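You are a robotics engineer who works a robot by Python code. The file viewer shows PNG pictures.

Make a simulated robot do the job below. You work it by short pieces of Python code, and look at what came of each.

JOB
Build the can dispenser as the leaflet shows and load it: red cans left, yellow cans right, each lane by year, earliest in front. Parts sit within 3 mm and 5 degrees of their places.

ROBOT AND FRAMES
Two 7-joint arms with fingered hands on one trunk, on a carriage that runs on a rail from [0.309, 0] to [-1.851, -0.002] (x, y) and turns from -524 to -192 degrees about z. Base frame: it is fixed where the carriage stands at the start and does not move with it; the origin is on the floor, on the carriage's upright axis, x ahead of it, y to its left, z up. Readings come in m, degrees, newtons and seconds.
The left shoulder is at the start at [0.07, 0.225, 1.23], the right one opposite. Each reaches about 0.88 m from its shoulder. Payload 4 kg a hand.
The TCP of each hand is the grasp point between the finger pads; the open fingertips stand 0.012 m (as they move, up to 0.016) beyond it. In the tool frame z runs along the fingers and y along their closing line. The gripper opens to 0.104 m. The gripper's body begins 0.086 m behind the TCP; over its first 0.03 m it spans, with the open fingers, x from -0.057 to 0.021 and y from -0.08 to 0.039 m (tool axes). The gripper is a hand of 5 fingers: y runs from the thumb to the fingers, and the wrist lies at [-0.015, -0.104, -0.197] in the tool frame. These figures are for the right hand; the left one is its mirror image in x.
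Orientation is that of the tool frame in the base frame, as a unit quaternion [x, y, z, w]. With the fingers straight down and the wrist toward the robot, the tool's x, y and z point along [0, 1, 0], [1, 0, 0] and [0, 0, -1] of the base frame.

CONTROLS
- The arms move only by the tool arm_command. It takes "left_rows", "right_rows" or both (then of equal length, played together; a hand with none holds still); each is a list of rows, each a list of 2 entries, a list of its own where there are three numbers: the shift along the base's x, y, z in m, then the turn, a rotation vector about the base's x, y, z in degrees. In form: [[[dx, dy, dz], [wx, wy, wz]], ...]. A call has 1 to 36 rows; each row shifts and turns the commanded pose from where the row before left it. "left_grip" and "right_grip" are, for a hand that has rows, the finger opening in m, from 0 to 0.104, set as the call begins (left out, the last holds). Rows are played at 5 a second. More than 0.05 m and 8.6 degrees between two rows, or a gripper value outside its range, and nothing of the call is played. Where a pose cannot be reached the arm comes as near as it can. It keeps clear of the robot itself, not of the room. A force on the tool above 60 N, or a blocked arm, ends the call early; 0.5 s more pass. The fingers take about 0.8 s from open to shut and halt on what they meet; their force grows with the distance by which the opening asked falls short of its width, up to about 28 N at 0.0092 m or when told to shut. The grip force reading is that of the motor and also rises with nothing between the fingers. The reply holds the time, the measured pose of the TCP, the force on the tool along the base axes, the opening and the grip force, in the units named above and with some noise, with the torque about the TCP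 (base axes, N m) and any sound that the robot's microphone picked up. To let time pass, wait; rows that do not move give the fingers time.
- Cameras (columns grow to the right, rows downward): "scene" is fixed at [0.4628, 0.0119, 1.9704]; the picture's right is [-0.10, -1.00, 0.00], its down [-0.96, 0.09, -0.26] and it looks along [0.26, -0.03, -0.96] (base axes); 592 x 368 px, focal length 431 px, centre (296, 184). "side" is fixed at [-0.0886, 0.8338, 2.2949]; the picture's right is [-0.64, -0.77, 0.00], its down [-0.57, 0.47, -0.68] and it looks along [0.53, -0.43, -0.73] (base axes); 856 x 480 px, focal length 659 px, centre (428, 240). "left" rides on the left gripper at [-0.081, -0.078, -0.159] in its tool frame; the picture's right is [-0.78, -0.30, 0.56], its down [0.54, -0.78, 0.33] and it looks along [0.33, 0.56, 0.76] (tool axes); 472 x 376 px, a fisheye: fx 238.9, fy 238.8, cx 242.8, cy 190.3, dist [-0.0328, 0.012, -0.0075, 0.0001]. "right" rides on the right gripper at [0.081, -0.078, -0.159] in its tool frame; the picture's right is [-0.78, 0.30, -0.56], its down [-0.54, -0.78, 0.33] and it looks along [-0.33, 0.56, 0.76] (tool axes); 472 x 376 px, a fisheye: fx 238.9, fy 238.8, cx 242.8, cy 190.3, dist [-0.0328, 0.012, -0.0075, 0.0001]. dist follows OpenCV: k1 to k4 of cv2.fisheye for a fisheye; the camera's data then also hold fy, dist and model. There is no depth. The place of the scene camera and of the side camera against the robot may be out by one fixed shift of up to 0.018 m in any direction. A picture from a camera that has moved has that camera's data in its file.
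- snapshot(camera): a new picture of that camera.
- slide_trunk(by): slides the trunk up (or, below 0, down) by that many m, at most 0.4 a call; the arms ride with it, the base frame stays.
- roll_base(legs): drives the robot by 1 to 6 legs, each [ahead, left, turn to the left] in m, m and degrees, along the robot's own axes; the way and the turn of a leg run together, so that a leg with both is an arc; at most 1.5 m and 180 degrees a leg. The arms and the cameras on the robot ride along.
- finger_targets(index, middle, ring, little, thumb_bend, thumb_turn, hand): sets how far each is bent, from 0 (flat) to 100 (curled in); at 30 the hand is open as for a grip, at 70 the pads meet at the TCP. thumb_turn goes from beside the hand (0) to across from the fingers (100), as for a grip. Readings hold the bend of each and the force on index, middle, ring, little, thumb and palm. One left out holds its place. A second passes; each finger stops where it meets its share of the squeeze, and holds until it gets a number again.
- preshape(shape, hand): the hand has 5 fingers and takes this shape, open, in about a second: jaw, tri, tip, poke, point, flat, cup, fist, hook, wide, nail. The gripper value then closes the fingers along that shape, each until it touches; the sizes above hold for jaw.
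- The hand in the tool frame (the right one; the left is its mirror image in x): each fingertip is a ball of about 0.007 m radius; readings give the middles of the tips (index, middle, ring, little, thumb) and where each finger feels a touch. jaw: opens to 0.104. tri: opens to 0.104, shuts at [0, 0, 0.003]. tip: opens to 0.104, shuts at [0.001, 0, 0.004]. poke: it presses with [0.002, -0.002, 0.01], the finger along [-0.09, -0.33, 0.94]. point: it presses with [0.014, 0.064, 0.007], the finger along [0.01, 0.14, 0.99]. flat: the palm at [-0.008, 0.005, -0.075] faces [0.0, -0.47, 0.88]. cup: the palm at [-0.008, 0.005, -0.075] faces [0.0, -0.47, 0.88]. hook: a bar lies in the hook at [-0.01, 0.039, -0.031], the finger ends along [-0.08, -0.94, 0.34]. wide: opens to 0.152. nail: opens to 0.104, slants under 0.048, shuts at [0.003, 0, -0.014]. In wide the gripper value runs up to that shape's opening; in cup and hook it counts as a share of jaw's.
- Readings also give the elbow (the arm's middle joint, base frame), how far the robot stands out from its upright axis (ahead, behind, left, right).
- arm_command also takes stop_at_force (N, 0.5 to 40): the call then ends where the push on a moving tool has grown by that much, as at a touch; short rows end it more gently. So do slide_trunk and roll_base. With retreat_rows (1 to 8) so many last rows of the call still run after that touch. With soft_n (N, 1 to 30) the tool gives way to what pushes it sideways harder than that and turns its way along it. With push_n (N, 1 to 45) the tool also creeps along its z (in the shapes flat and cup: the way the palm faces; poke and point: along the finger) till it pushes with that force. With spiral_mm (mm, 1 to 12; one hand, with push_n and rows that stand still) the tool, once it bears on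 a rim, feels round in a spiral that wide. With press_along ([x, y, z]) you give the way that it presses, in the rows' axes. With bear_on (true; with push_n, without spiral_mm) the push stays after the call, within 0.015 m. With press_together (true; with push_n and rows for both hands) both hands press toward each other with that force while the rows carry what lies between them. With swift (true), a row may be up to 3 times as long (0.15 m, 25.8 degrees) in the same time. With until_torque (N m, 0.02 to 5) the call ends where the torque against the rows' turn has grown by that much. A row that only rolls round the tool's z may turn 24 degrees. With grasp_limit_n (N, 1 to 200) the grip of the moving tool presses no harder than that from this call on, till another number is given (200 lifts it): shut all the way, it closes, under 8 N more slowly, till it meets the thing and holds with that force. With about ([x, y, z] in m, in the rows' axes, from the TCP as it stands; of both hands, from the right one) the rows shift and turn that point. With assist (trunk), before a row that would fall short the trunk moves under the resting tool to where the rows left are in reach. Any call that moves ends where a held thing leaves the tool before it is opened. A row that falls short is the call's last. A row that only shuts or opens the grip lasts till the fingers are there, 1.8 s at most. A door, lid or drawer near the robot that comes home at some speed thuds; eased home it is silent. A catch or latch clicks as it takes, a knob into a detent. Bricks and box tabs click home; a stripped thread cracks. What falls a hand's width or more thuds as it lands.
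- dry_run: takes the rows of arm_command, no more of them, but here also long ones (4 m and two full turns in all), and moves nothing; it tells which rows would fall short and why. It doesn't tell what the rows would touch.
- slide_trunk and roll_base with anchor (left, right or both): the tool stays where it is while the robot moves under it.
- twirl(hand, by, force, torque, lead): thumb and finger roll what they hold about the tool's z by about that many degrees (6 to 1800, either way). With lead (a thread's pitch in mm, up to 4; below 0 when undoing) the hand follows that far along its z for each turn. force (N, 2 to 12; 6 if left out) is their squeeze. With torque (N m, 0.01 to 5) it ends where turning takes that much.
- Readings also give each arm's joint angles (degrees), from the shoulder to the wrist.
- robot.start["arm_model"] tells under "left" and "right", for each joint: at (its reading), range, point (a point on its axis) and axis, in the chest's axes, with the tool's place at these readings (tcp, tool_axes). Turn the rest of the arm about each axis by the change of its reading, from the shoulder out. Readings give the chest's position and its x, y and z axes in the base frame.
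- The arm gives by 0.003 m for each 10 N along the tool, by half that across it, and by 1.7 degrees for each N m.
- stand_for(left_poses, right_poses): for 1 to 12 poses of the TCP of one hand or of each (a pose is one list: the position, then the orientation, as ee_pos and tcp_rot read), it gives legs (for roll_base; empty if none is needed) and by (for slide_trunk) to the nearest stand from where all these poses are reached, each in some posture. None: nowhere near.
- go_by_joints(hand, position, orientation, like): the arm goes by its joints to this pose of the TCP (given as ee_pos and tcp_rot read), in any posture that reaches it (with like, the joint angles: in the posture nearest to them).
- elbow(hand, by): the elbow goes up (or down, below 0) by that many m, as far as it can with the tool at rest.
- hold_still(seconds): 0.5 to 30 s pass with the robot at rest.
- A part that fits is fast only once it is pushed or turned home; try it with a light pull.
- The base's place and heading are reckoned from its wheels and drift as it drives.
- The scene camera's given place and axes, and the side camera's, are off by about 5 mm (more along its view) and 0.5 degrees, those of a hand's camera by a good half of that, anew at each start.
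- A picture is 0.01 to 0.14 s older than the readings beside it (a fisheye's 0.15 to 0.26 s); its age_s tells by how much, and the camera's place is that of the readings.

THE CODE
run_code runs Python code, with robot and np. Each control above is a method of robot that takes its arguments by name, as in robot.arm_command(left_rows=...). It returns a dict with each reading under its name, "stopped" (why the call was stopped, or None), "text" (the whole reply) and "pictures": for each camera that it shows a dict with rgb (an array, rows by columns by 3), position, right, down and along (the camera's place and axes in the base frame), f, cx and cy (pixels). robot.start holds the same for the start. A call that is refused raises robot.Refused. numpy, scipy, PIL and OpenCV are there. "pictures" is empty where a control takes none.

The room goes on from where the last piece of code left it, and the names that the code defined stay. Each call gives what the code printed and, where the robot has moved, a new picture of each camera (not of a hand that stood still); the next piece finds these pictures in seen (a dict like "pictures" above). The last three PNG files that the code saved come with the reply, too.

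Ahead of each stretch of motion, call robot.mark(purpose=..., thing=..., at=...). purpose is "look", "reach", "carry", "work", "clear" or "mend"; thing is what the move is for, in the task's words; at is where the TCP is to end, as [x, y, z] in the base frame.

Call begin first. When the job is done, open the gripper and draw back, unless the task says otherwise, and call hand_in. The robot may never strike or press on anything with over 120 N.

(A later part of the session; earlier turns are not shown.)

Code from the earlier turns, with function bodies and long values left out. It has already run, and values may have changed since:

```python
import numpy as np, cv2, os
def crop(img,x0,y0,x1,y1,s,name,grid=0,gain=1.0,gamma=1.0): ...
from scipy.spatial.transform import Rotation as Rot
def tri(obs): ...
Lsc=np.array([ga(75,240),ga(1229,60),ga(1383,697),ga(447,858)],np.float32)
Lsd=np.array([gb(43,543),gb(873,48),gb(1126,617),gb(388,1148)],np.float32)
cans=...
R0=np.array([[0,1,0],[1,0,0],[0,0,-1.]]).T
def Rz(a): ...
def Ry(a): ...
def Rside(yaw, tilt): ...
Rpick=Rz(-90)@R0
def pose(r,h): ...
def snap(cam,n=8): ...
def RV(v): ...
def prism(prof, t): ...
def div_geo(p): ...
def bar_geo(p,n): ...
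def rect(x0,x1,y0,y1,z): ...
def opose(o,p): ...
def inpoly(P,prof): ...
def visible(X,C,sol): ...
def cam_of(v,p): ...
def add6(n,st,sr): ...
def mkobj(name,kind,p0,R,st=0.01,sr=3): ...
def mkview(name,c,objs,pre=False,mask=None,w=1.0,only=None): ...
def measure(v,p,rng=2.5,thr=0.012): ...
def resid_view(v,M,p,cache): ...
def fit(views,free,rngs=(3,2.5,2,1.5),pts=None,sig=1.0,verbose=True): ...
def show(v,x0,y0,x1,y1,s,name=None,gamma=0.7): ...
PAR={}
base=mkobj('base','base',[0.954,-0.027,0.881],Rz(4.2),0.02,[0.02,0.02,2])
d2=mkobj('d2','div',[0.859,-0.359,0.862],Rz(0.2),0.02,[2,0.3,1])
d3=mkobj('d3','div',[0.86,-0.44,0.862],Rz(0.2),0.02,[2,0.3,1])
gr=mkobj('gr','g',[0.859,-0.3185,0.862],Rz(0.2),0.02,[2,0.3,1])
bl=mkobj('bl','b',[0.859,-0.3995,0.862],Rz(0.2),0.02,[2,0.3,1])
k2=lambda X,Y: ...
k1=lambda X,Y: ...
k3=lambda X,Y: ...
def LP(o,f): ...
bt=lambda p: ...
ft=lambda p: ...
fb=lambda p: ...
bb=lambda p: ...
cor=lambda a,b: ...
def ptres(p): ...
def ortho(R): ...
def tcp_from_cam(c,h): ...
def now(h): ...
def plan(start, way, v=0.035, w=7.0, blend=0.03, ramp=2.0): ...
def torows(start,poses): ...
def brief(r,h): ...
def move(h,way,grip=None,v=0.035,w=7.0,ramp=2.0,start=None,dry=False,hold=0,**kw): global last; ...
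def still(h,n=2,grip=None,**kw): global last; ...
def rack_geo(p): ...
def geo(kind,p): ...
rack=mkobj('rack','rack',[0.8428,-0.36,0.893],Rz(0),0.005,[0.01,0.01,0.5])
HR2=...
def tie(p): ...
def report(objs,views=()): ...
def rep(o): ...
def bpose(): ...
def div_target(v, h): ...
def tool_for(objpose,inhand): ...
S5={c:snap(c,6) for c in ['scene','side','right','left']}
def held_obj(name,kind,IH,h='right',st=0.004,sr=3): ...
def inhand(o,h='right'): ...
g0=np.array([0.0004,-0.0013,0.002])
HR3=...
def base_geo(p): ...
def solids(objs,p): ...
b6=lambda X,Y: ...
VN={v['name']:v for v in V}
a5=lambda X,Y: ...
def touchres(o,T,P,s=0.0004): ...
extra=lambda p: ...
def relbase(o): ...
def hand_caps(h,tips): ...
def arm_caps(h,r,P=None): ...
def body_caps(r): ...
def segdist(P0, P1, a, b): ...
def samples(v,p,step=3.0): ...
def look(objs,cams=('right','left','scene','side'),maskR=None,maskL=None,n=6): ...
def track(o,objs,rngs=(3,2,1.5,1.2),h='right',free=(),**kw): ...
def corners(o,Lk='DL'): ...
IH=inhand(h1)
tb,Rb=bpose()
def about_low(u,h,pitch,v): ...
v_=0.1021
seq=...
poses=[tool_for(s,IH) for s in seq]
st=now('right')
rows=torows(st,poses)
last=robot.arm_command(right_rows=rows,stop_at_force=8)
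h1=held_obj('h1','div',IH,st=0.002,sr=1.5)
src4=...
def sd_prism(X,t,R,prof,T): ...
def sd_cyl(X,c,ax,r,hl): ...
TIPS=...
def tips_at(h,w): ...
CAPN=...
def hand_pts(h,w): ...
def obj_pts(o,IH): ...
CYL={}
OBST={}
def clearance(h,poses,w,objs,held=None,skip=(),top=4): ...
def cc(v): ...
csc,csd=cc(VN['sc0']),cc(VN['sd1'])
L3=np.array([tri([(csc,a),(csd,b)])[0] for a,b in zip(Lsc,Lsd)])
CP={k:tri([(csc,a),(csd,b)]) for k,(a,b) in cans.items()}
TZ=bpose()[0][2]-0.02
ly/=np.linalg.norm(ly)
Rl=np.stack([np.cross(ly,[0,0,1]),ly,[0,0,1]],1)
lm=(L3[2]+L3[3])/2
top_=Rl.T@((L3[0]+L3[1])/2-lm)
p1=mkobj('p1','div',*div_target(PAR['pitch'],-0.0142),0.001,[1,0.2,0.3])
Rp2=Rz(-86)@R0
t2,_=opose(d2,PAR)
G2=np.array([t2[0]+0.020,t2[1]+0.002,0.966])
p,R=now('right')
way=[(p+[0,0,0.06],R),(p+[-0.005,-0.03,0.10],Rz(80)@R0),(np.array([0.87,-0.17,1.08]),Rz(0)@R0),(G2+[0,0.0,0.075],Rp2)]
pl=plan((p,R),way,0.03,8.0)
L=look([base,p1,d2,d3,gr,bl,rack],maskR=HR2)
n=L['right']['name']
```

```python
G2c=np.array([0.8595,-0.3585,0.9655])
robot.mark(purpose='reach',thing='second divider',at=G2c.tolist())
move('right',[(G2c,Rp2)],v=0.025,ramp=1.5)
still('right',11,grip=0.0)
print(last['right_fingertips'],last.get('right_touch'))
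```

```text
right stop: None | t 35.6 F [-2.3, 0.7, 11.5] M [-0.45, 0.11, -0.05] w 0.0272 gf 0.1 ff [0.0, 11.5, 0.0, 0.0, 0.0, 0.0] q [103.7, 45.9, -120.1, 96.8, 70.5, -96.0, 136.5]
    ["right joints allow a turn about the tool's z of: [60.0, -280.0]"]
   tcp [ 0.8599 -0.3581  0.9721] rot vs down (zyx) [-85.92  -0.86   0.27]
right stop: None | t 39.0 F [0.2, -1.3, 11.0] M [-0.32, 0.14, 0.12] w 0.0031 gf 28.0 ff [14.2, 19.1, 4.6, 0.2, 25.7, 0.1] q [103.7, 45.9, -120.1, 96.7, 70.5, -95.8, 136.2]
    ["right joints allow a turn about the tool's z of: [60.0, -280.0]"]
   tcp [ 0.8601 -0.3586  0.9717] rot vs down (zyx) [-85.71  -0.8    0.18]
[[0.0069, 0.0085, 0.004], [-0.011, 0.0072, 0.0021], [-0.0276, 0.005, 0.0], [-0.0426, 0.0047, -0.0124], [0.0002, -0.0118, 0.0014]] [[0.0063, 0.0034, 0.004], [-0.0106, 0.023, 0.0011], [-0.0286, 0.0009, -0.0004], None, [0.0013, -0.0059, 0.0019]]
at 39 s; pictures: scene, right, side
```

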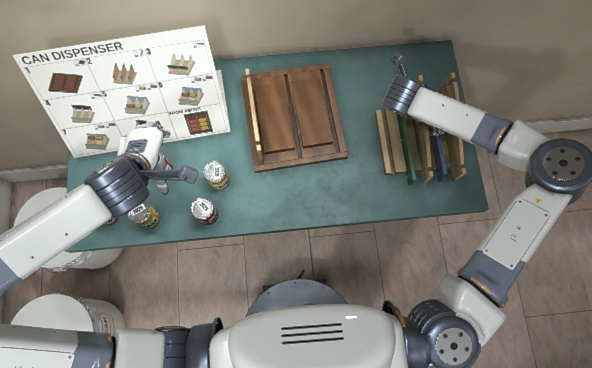

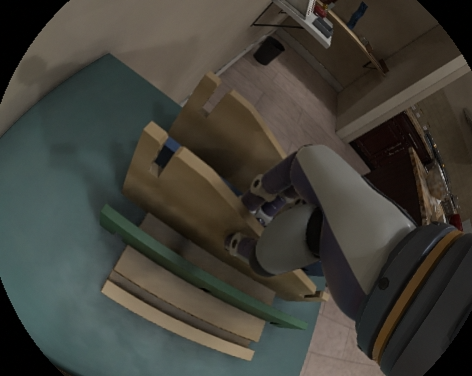

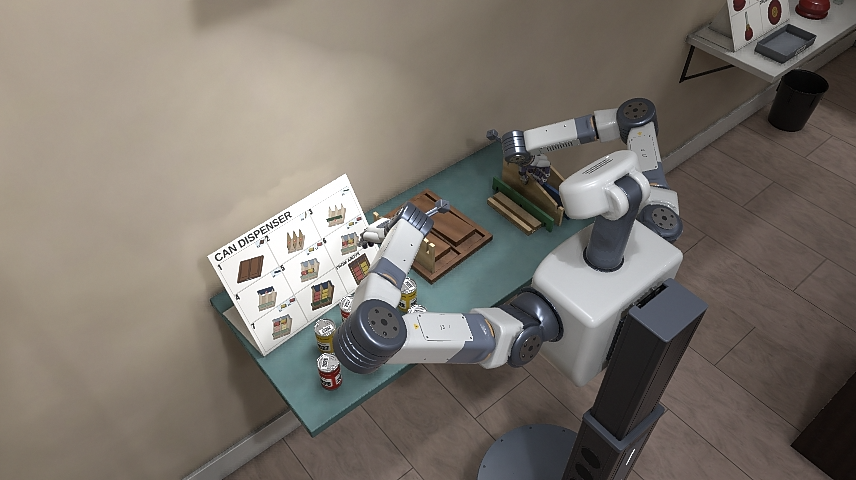

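```python
def hand_caps(h,tips):
    s=1 if h=='right' else -1; C=[]; m=lambda x,y,z:np.array([s*x,y,z]); tips=np.array(tips)
    for x in (0.005,-0.015,-0.038): C.append((m(x,0.022,-0.075),m(x*0.8-0.003,-0.035,-0.125),0.021))
    C+=[(m(-0.015,-0.06,-0.14),m(-0.015,-0.104,-0.197),0.046),(m(0.081,-0.082,-0.165),m(0.085,-0.09,-0.175),0.02),(m(0.081,-0.085,-0.17),m(0,-0.075,-0.16),0.008)]
    for i,x in enumerate((0.012,-0.009,-0.029,-0.047)):
        k=m(x,0.028,-0.07); t=tips[i]; f=np.clip((t[1]-0.007)/0.052,0,1); a=np.radians(20+45*f)
        dip=t+np.array([0,np.cos(a),-np.sin(a)])*0.018; pip=np.array([(k[0]+t[0])/2,0.036+0.030*f,t[2]*0.5-0.030-0.008*f])
        C+=[(k,pip,0.0105),(pip,dip,0.009),(dip,t,0.008)]
    tb=m(0.003,-0.035,-0.085); t=tips[4]; mid=tb+(t-tb)*0.55+np.array([0,-0.012,0]); f=np.clip((-t[1]-0.008)/0.052,0,1); a=np.radians(40+45*f); ip=t+np.array([0,-np.cos(a),-np.sin(a)])*0.02
    C+=[(tb,mid,0.016),(mid,ip,0.009),(ip,t,0.008)]
    return C
CAPN=['palm']*3+['wrist','camera','stalk']+[n+s for n in('index','middle','ring','little') for s in('0','1','2')]+['thumb0','thumb1','thumb2']
L=look([base,p1,d2,d3,gr,bl,rack],maskR=HR3)
fit([L['right'],L['scene'],L['side']],['d2','bl',L['right']['name']],rngs=(3,2,1.5)); rep(d2); rep(bl)
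show(L['right'],60,40,350,376,4,'a.png');
IH=inhand(d2); print(IH[0],Rot.from_matrix(IH[1]@Rpick).as_euler('ZYX',degrees=True))
IHe=(g0+Rz(1)@(IH[0]-g0),Rz(1)@IH[1])
pH,RH=tool_for(about_low(0.1215,0.018,-2.5,0.0),IHe); print(pH,Rot.from_matrix(RH@R0.T).as_euler('ZYX',degrees=True))
st=(G2c+[0.0004,0.0003,0.001],Rp2)
way=[(st[0]+[0,0.002,0.085],Rp2),(np.array([0.865,-0.31,1.10]),Rz(-72)@R0),(np.array([0.885,-0.15,1.115]),Rz(10)@R0),(pH+[0,0,0.06],RH),(pH,RH)]
pl=plan(st,way,0.03,7.8); print(len(pl)); print(clearance('right',pl[2:],0.009,[p1,base,d3,bl,gr],held=obj_pts(d2,IHe),top=7))
```

```text
right16 593 med|r| 0.18; scene16 688 med|r| 0.20; side16 344 med|r| 0.11; 
d2 [ 0.8408 -0.3573  0.8799] ypr [-0.22 -0.01 -0.2 ] sd mm [0.2, 0.47, 0.55] deg [0.26, 0.05, 0.11]
bl [ 0.8424 -0.3992  0.8758] ypr [ 0.01  0.   -0.02] sd mm [0.95, 1.98, 2.73] deg [0.3, 0.05, 0.26]
[-0.0194 -0.0041  0.0917] [ 4.518  -0.2329  0.5932]
[ 0.9174 -0.0316  1.0147] [99.2669 -0.8519  2.6641]
32
[(8.4, 'base', 'held', 29), (22.3, 'gr', 'held', 0), (32.6, 'bl', 'held', 0), (38.0, 'table', 'held', 29), (45.8, 'd3', 'index1', 0), (62.8, 'p1', 'index1', 29), (99.8, 'wall', 'held', 27)]
at 39 s; pictures: a.png
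```

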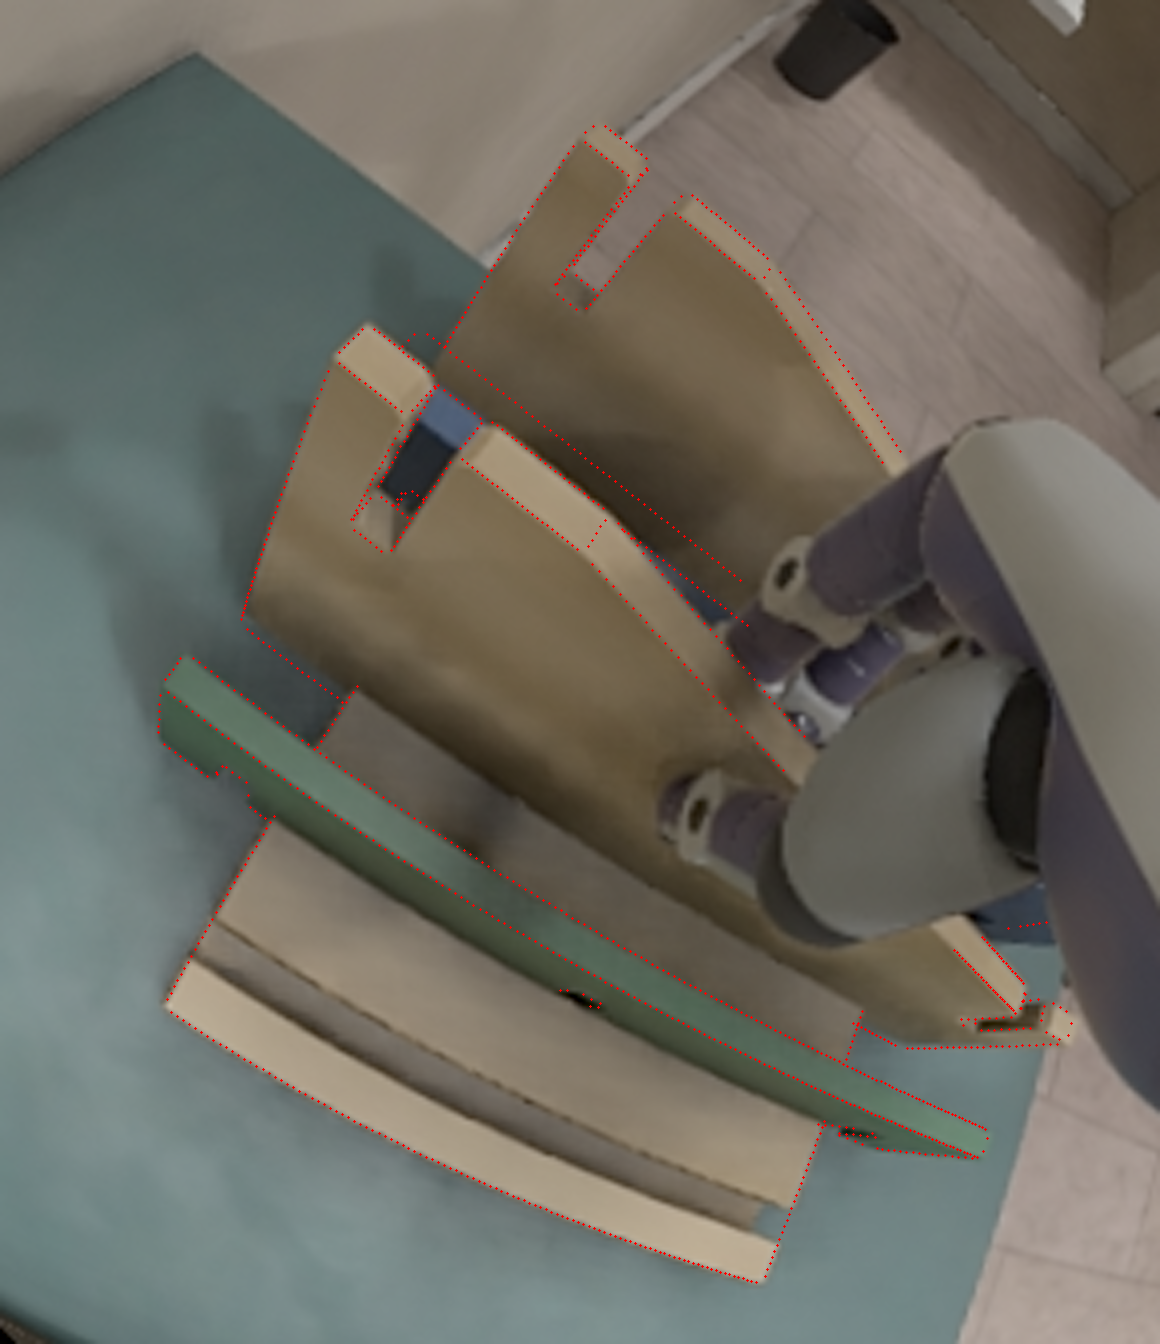

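```python
robot.mark(purpose='carry',thing='second divider',at=(pH-[0,0,0.038]).tolist())
pH2=pH+[0,0,0.004]; way[-1]=(pH2,RH)
move('right',way,v=0.03,w=7.8,start=st,hold=2); print(pH2)
print(last['right_fingertips'],last.get('right_touch'))
def from_touch(IH,T):
    # turn and shift the in-hand guess so that the plate's faces meet the touch points
    T=np.array([t for t in T if t is not None],float); th=T[-1]; F=T[:-1]
    a=np.polyfit(F[:,0],F[:,1],1)[0] if len(F)>1 else 0; n=Rz(np.degrees(np.arctan(a)))@[0,1,0]
    n0=IH[1][:,1]*np.sign(IH[1][1,1]); dz=np.degrees(np.arctan2(n0[0],n0[1])-np.arctan2(n[0],n[1]))
    t=th+Rz(dz)@(IH[0]-th); R=Rz(dz)@IH[1]; nn=R[:,1]*np.sign(R[1,1]); t=t+nn*((th+nn*0.0045-t)@nn)
    return t,R
IH=from_touch(IH,last['right_touch'])
h2=held_obj('h2','div',IH,st=0.003,sr=2); print(relbase(h2))
L=track(h2,[base,p1,h2],rngs=(5,4,3,2,1.5,1.2)); corners(h2)
show(L['right'],20,40,350,376,4,'a.png'); show(L['left'],270,0,472,210,6,'b.png');
```

```text
right stop: None | t 45.7 F [0.3, 0.6, -2.0] M [0.0, 0.04, 0.01] w 0.0028 gf 27.6 ff [16.8, 7.7, 2.8, 0.0, 27.4, 0.0] q [87.2, 19.9, -87.9, 59.6, 122.3, -73.8, -64.1]
    ["right joints allow a turn about the tool's z of: [210.0, -40.0]"]
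   tcp [ 0.9177 -0.0318  1.0173] rot vs down (zyx) [99.22 -1.08  2.84]
[ 0.9174 -0.0316  1.0187]
[[0.006, 0.0085, 0.0039], [-0.0102, 0.0055, 0.0032], [-0.0273, 0.0038, -0.0006], [-0.0426, 0.0047, -0.0124], [0.0005, -0.0107, 0.0019]] [[0.0074, 0.0042, 0.0041], [-0.0085, 0.0016, 0.002], [-0.0256, -0.0016, -0.0001], None, [0.0014, -0.0056, 0.0016]]
(array([-0.0025, -0.0011,  0.0259]), array([175.5019,  -2.7521,   0.0199]))
right17 871 med|r| 0.21; left17 519 med|r| 0.28; scene17 455 med|r| 0.21; side17 187 med|r| 0.11; 
rel base mm [-3.12 -3.5  28.19] ypr [176.96  -4.48   1.48] sd [0.27, 0.2, 0.38] touch [ 0.55  0.25 -0.47 -0.66]
  right view corr [1.0, -1.2, 0.5] [-0.14, 0.04, 0.06]
  corner 1 [-127.     3.1   37.9]
  corner -1 [120.7 -10.1  18.5]
at 46 s; pictures: scene, right, side, a.png, b.png
```

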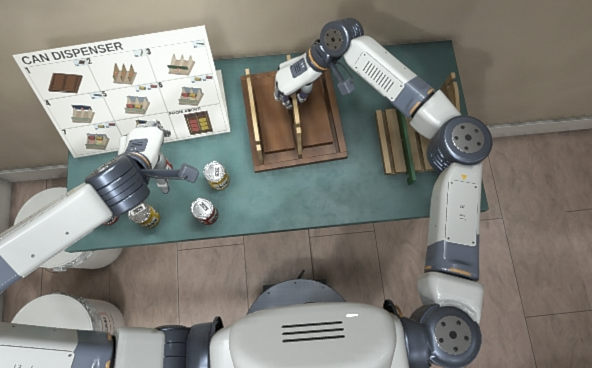

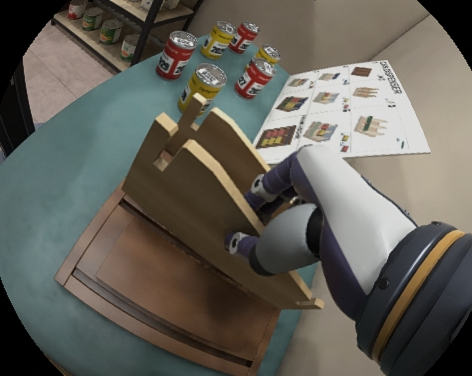

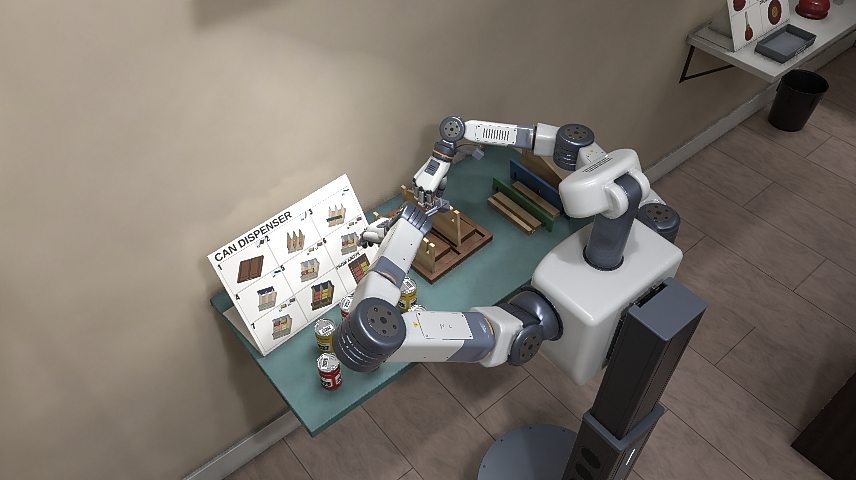

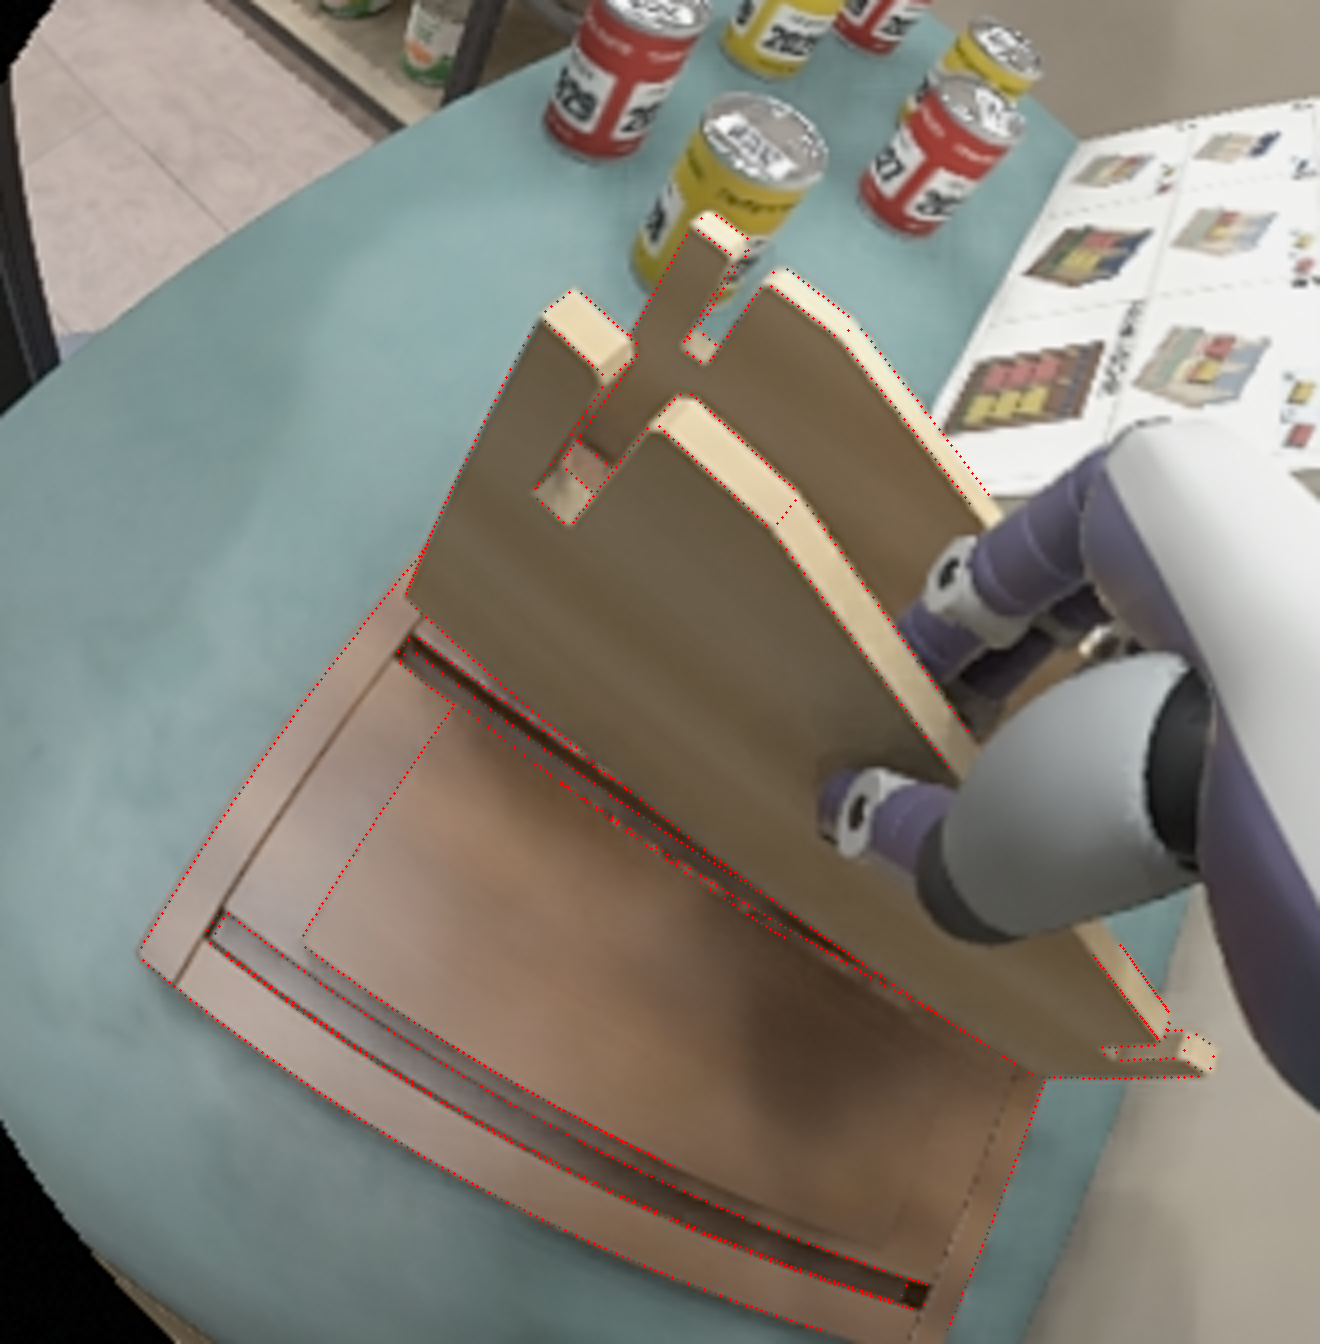

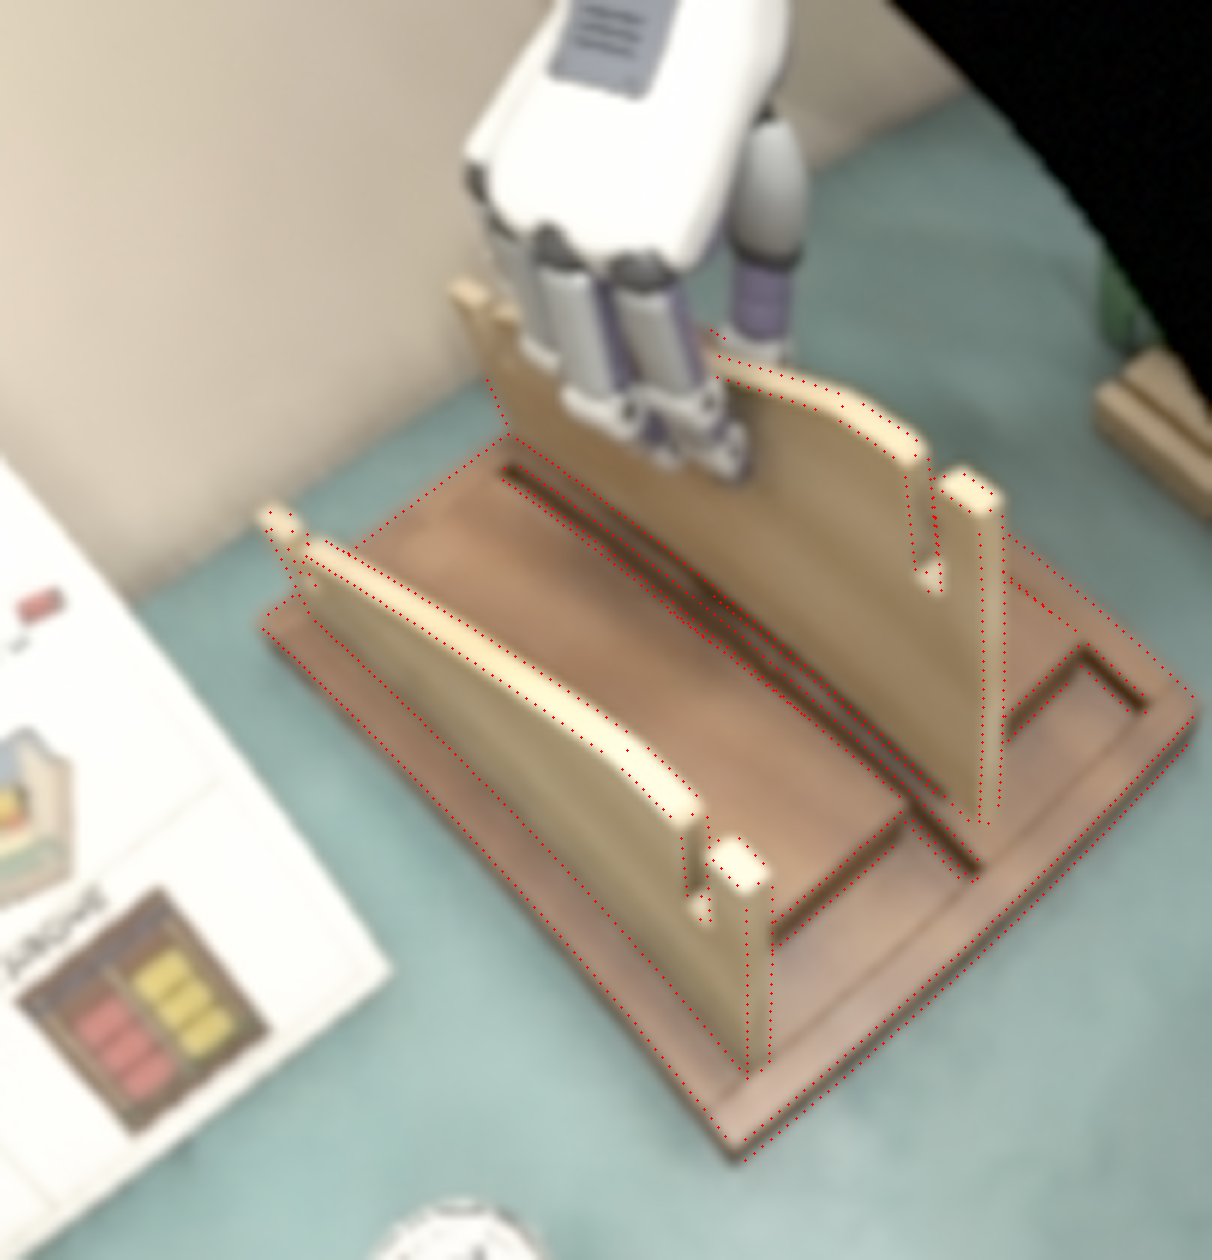

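```python
IH=inhand(h2)
pT,RT=tool_for(about_low(0.1215,0.003,-3.4,0.0),IH); p,R=now('right')
pM,RM=tool_for(about_low(0.1215,0.011,-3.8,0.0),IH)
robot.mark(purpose='carry',thing='second divider',at=(pT-[0,0,0.026]).tolist())
move('right',[(pM,RM),(pT,RT)],v=0.008,w=2,ramp=1.2,hold=2); print(pT)
h2=held_obj('h2','div',IH,st=0.002,sr=1)
L=track(h2,[base,p1,h2]); corners(h2)
```

```text
right stop: None | t 47.2 F [0.6, 0.0, -1.4] M [0.02, 0.01, -0.05] w 0.0023 gf 27.8 ff [15.4, 7.1, 2.6, 0.0, 25.0, 0.1] q [84.8, 19.9, -87.0, 59.4, 121.8, -73.5, -68.7]
    ["right joints allow a turn about the tool's z of: [220.0, -40.0]"]
   tcp [ 0.9167 -0.0333  0.9995] rot vs down (zyx) [102.4   -2.18   1.39]
[ 0.9162 -0.0314  0.9992]
right18 975 med|r| 0.24; left18 480 med|r| 0.29; scene18 443 med|r| 0.19; side18 177 med|r| 0.10; 
rel base mm [-2.    0.22 12.03] ypr [-179.56   -3.15   -0.78] sd [0.28, 0.2, 0.37] touch [-0.06 -0.68 -0.83  0.07]
  right view corr [0.7, 0.0, 0.5] [0.1, 0.11, 0.06]
  corner 1 [-126.2   -0.7   18.9]
  corner -1 [122.2   1.2   5.2]
at 47 s; pictures: scene, right, side
```

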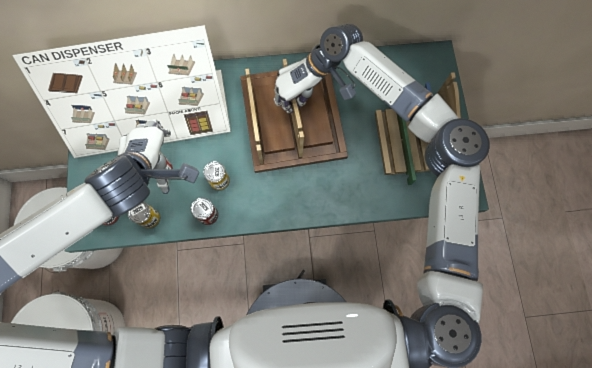

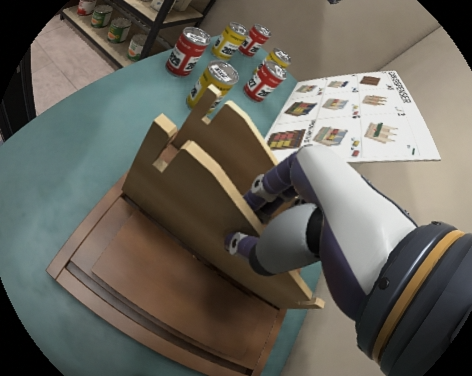

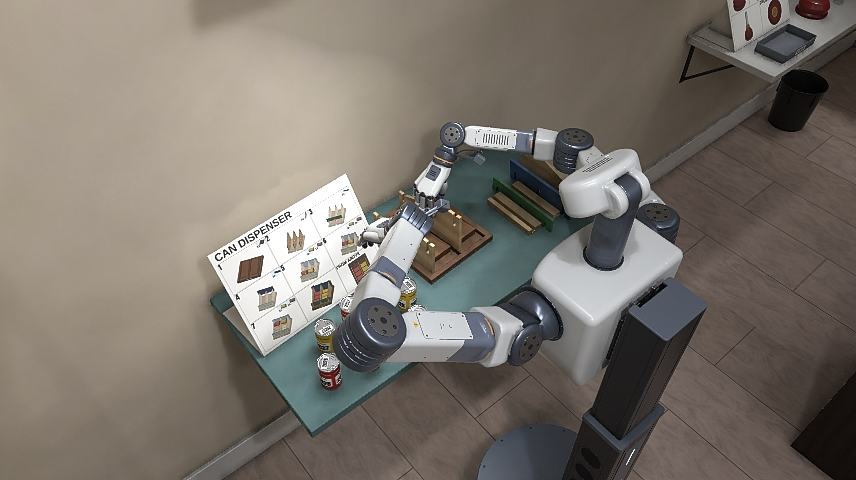

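```python
IH=inhand(h2)
seq=[about_low(0.1218,0.002,-3.2,0),about_low(0.1218,-0.001,-3.2,0),about_low(0.1218,-0.004,-3.2,0),about_low(0.1225,-0.007,-3.2,0),about_low(0.1235,-0.009,-3.2,0)]
rows=torows(now('right'),[tool_for(s,IH) for s in seq])+[[[0,0,0],[0,0,0]]]
last=robot.arm_command(right_rows=rows,stop_at_force=4); brief(last,'right')
h2=held_obj('h2','div',IH,st=0.002,sr=1.5); corners(h2)
L=track(h2,[base,p1,h2],rngs=(4,3,2,1.5,1.2)); corners(h2)
show(L['right'],20,40,350,376,4,'a.png');
```

```text
right stop: None | t 48.7 F [0.6, -0.4, -1.0] M [0.01, 0.02, 0.0] w 0.0023 gf 27.9 ff [15.4, 7.0, 2.6, 0.0, 25.0, 0.1] q [83.7, 19.3, -87.1, 58.6, 120.9, -72.8, -68.9]
    ["right joints allow a turn about the tool's z of: [220.0, -40.0]"]
   tcp [ 0.918  -0.0313  0.9857] rot vs down (zyx) [101.8   -1.6    1.57]
  corner 1 [-124.8    1.5    5.3]
  corner -1 [123.5   0.6  -8.8]
right19 860 med|r| 0.22; left19 443 med|r| 0.27; scene19 438 med|r| 0.19; side19 170 med|r| 0.10; 
rel base mm [-1.27  0.46 -2.63] ypr [-179.99   -3.29   -0.04] sd [0.27, 0.28, 0.37] touch [ 0.06  0.05 -0.32  0.13]
  right view corr [0.5, -0.8, 0.4] [0.01, 0.11, 0.15]
  corner 1 [-125.5    0.4    4.5]
  corner -1 [122.9   0.5  -9.8]
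at 49 s; pictures: scene, right, side, a.png
```

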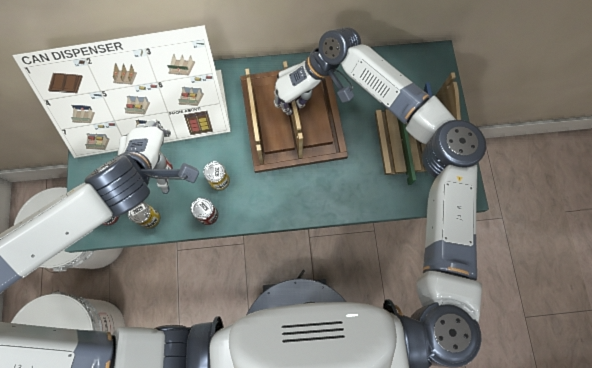

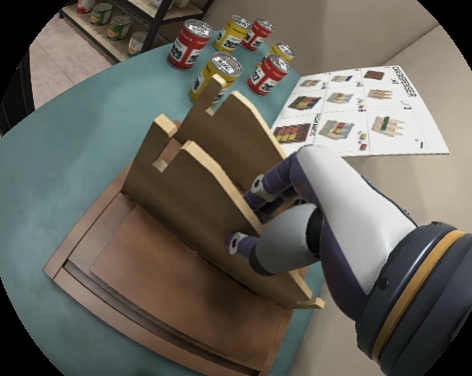

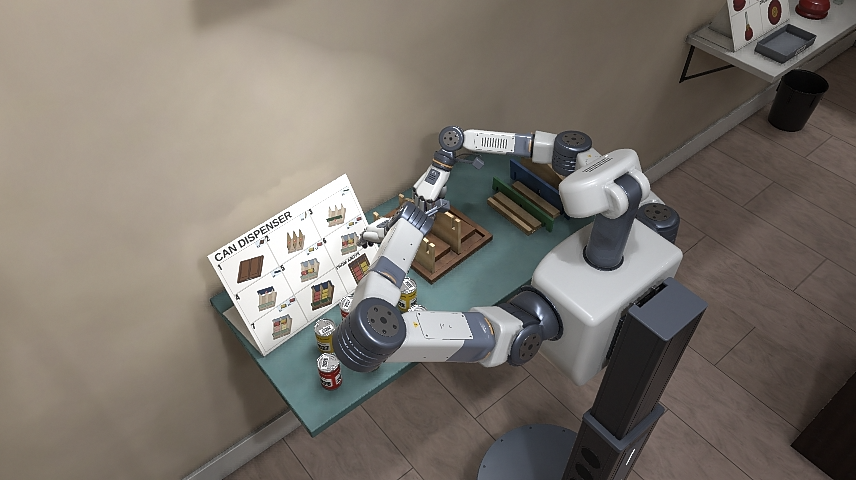

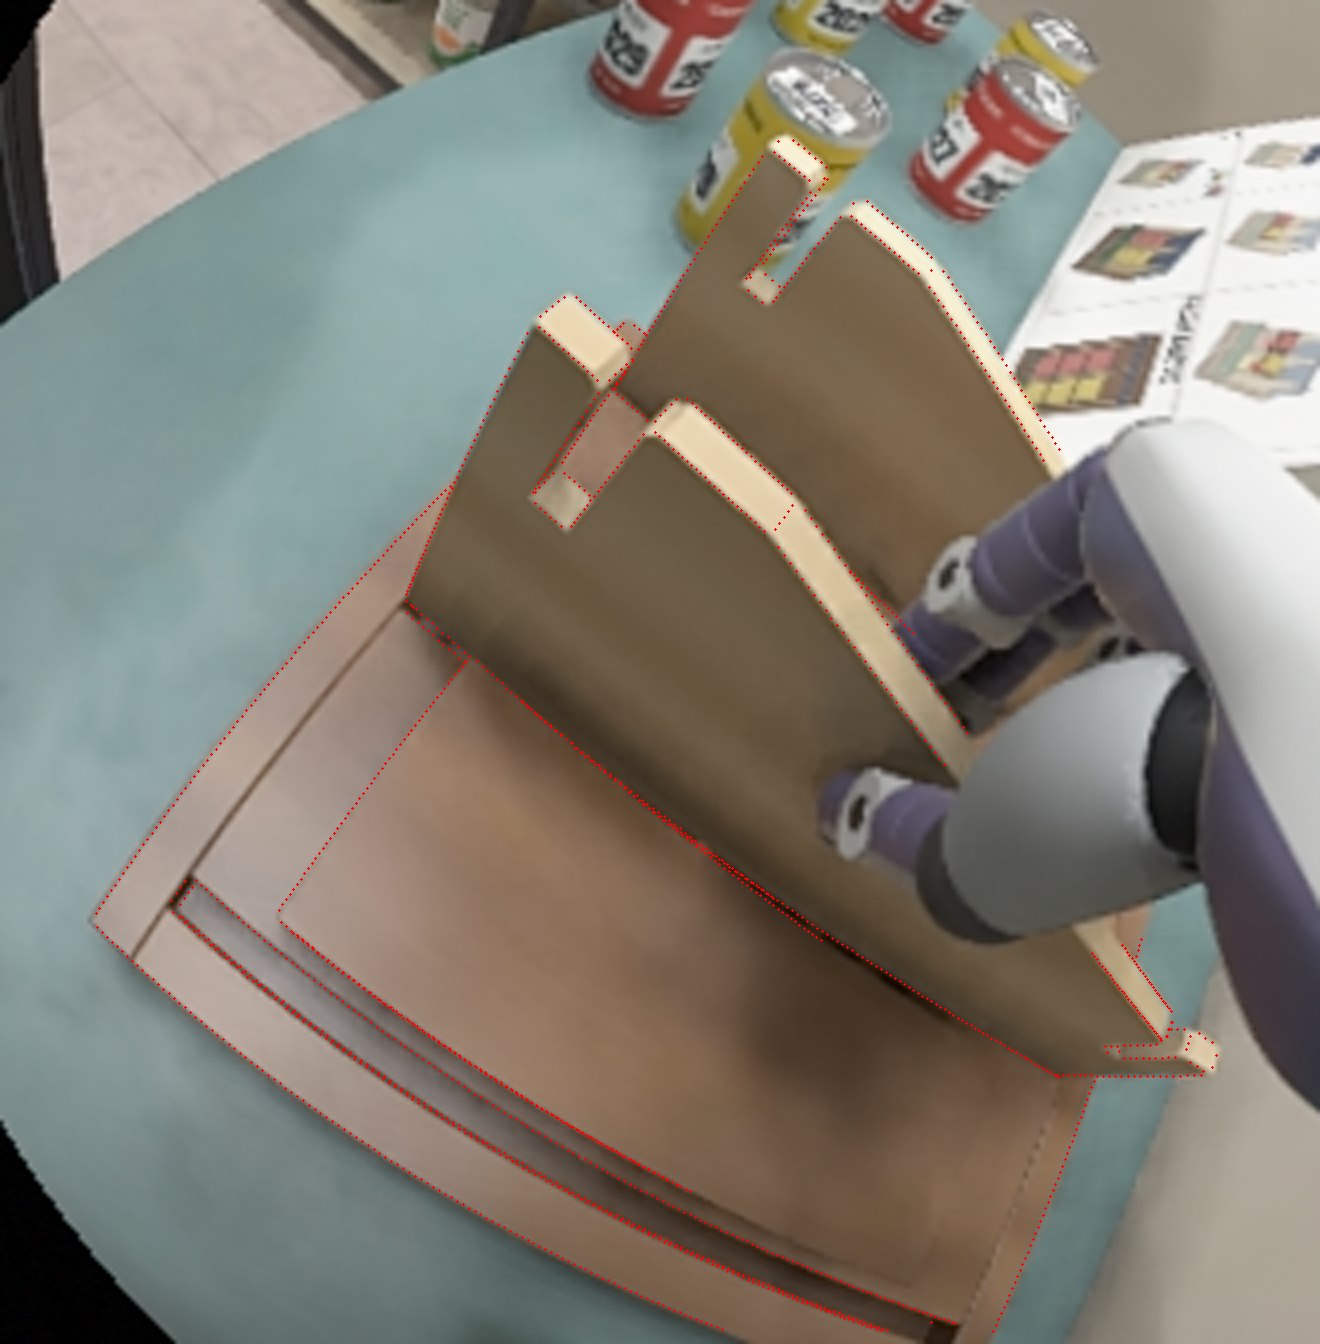

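```python
def seat(o,v):
    global last
    IH=inhand(o)
    seq=[about_low(0.1246,-0.0105,-3.2,v),about_low(0.1248,-0.011,-2.4,v),about_low(0.1247,-0.0115,-1.6,v),about_low(0.1246,-0.012,-0.8,v),about_low(0.1244,-0.013,0,v),about_low(0.1244,-0.0155,0,v),about_low(0.1244,-0.018,0,v),about_low(0.1244,-0.020,0,v)]
    poses=[tool_for(s,IH) for s in seq]
    last=robot.arm_command(right_rows=torows(now('right'),poses),stop_at_force=7); brief(last,'right')
    return IH
robot.mark(purpose='work',thing='second divider',at=tool_for(about_low(0.1244,-0.014,0,0),inhand(h2))[0].tolist())
IH=seat(h2,0.0002)
h2=held_obj('h2','div',IH,st=0.002,sr=1.5); corners(h2)
L=track(h2,[base,p1,h2],rngs=(4,3,2,1.5,1.2)); corners(h2)
show(L['right'],20,40,350,376,4,'a.png');
```

```text
right stop: stopped in row 8 (right hand): the force on the tool changed by as much as was asked; the commanded pose now lies on the row's line, as far along as the tool got | t 51.0 F [1.0, 0.3, 0.2] M [0.02, 0.0, -0.01] w 0.0025 gf 28.4 ff [15.6, 7.5, 2.7, 0.1, 25.5, 0.1] q [83.0, 21.7, -88.6, 63.7, 119.2, -67.7, -68.8]
    ["right joints allow a turn about the tool's z of: [230.0, -50.0]", "stopped in row 8 (right hand): the force on the tool changed by as much as was asked; the commanded pose now lies on the row's line, as far along as the tool got"]
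   tcp [ 0.9142 -0.0327  0.9731] rot vs down (zyx) [101.89  -1.02  -1.62]
  corner 1 [-124.6   -1.   -14.1]
  corner -1 [124.2  -0.8 -14.3]
right20 875 med|r| 0.22; left20 430 med|r| 0.28; scene20 410 med|r| 0.18; side20 163 med|r| 0.10; 
rel base mm [ -0.21  -0.1  -14.04] ypr [-179.93   -0.23   -0.16] sd [0.31, 0.61, 0.39] touch [-0.76 -0.06 -0.93 -0.06]
  right view corr [0.4, 0.2, -0.2] [0.07, 0.12, 0.08]
  corner 1 [-124.6   -0.3  -13.5]
  corner -1 [124.2   0.  -14.5]
at 51 s; pictures: scene, right, side, a.png
```

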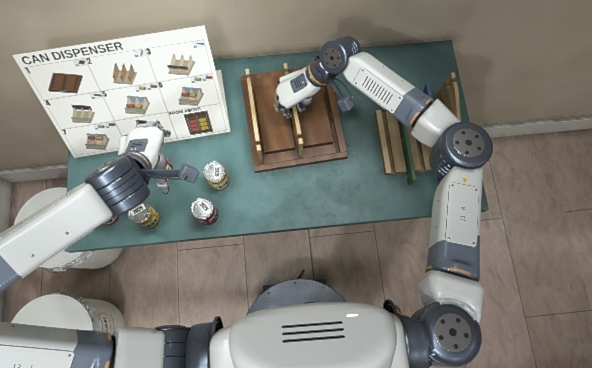

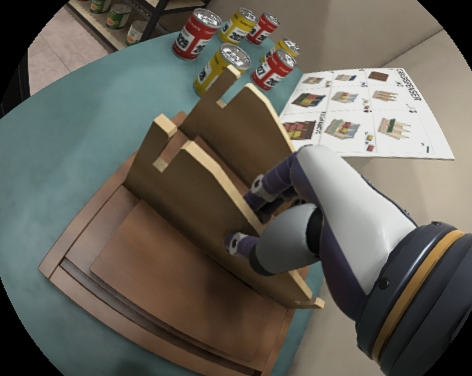

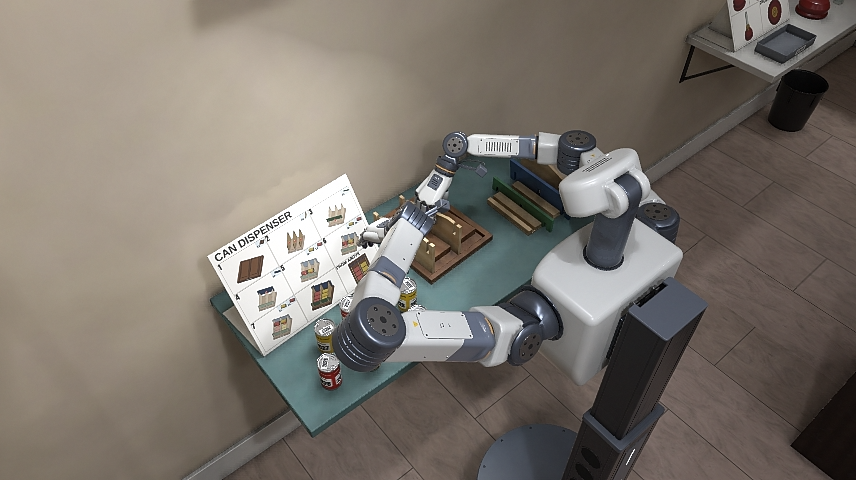

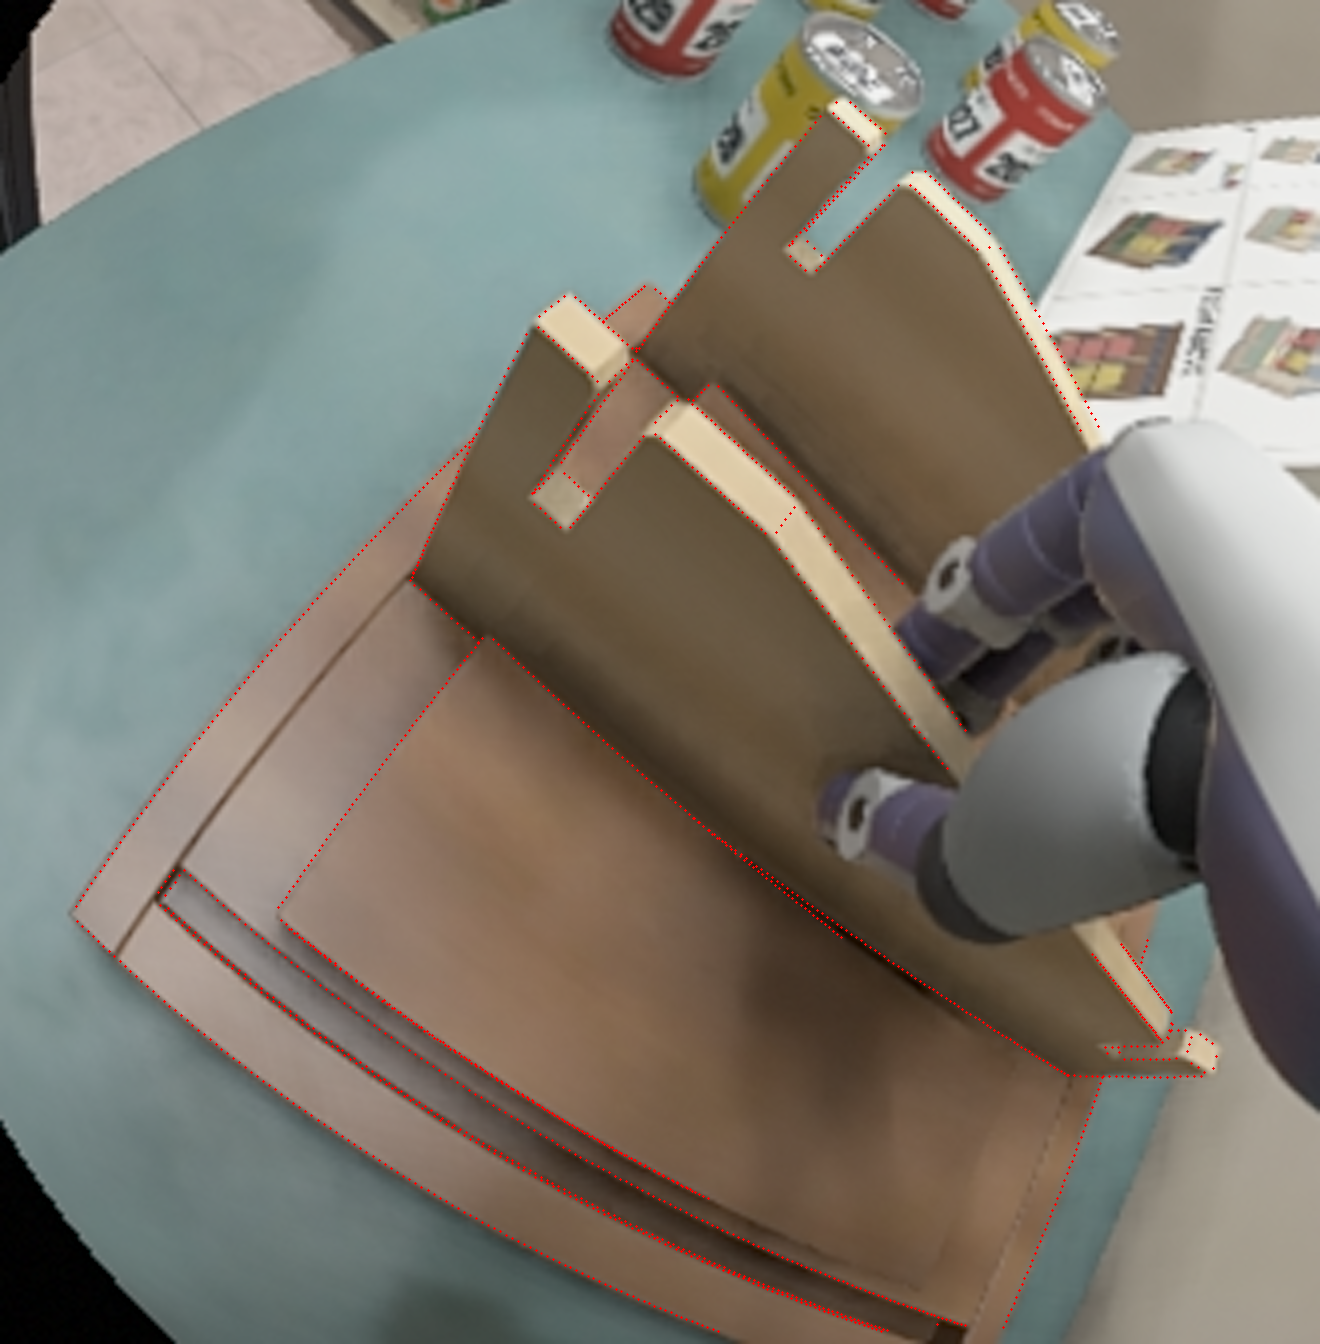

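```python
p2=mkobj('p2','div',*div_target(0,-0.0142),0.001,[1,0.2,0.3])
add6('bl',[0.003,0.002,0.001],[5,0.05,0.5]); bl['p0']=np.array([0.8406,-0.3991,0.8807])
Rp3=Rz(-85)@R0; t3,_=opose(d3,PAR); G3=np.array([t3[0]+0.019,t3[1]-0.003,0.971])
p,R=now('right')
way=[(p+[0,0,0.055],R),(p+[-0.005,-0.04,0.095],Rz(80)@R0),(np.array([0.87,-0.27,1.08]),Rz(0)@R0),(G3+[0,0.0,0.07],Rp3)]
pl=plan((p,R),way+[(G3,Rp3)],0.03,8.0); print(len(pl)); print(clearance('right',pl,0.026,[p1,p2,base,d3,bl,gr],top=5))
robot.mark(purpose='clear',thing='second divider',at=(p+[0,0,0.055]).tolist())
still('right',2,grip=0.026)
robot.mark(purpose='reach',thing='third divider',at=G3.tolist())
move('right',way,v=0.03,w=8.0,hold=1)
L=look([base,p1,p2,d3,gr,bl,rack],maskR=HR2)
fit(list(L.values()),['p1','p2','bl','d3',L['right']['name'],L['left']['name']],rngs=(4,3,2,1.5)); print(relbase(p1),relbase(p2)); rep(bl); rep(d3); n=L['right']['name']; print([PAR[n+'.'+k]*1e3 for k in 'xyz'])
show(L['right'],60,40,350,376,4,'a.png');
```

```text
30
[(6.1, 'd3', 'thumb2', 28), (7.8, 'bl', 'thumb2', 29), (8.0, 'p2', 'index2', 1), (44.9, 'p1', 'middle0', 0), (55.2, 'base', 'index2', 0)]
right stop: None | t 52.2 F [-0.2, -0.4, 0.0] M [-0.02, -0.01, -0.01] w 0.0263 gf 0.0 ff [0.0, 0.0, 0.0, 0.0, 0.1, 0.1] q [82.9, 21.7, -88.6, 63.7, 119.2, -67.6, -68.8]
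    ["right joints allow a turn about the tool's z of: [230.0, -50.0]"]
   tcp [ 0.9141 -0.0318  0.9724] rot vs down (zyx) [101.99  -1.08  -1.62]
right stop: None | t 58.3 F [-0.5, 0.2, 0.2] M [0.04, 0.02, 0.02] w 0.0264 gf 0.1 ff [0.1, 0.0, 0.0, 0.0, 0.0, 0.0] q [105.1, 58.3, -109.9, 95.5, 65.0, -100.9, 119.4]
    ["right joints allow a turn about the tool's z of: [80.0, -250.0]"]
   tcp [ 0.8597 -0.4418  1.0405] rot vs down (zyx) [-85.16  -0.     0.43]
right21 483 med|r| 0.16; left21 510 med|r| 0.24; scene21 737 med|r| 0.17; side21 383 med|r| 0.11; 
(array([-0.0001,  0.1023, -0.0144]), array([179.9798,   0.0401,  -0.3318])) (array([ 0.    ,  0.    , -0.0144]), array([179.9881,   0.0135,  -0.0422]))
bl [ 0.8419 -0.3985  0.8808] ypr [-0.14 -0.   -1.31] sd mm [0.93, 0.56, 0.77] deg [0.39, 0.05, 0.13]
d3 [ 0.8405 -0.4395  0.88  ] ypr [-0.14 -0.    0.14] sd mm [0.36, 0.44, 0.97] deg [0.22, 0.05, 0.13]
[np.float64(-0.20647905884465528), np.float64(0.43559045563806514), np.float64(-0.9084927464836727)]
at 58 s; pictures: scene, right, side, a.png
```

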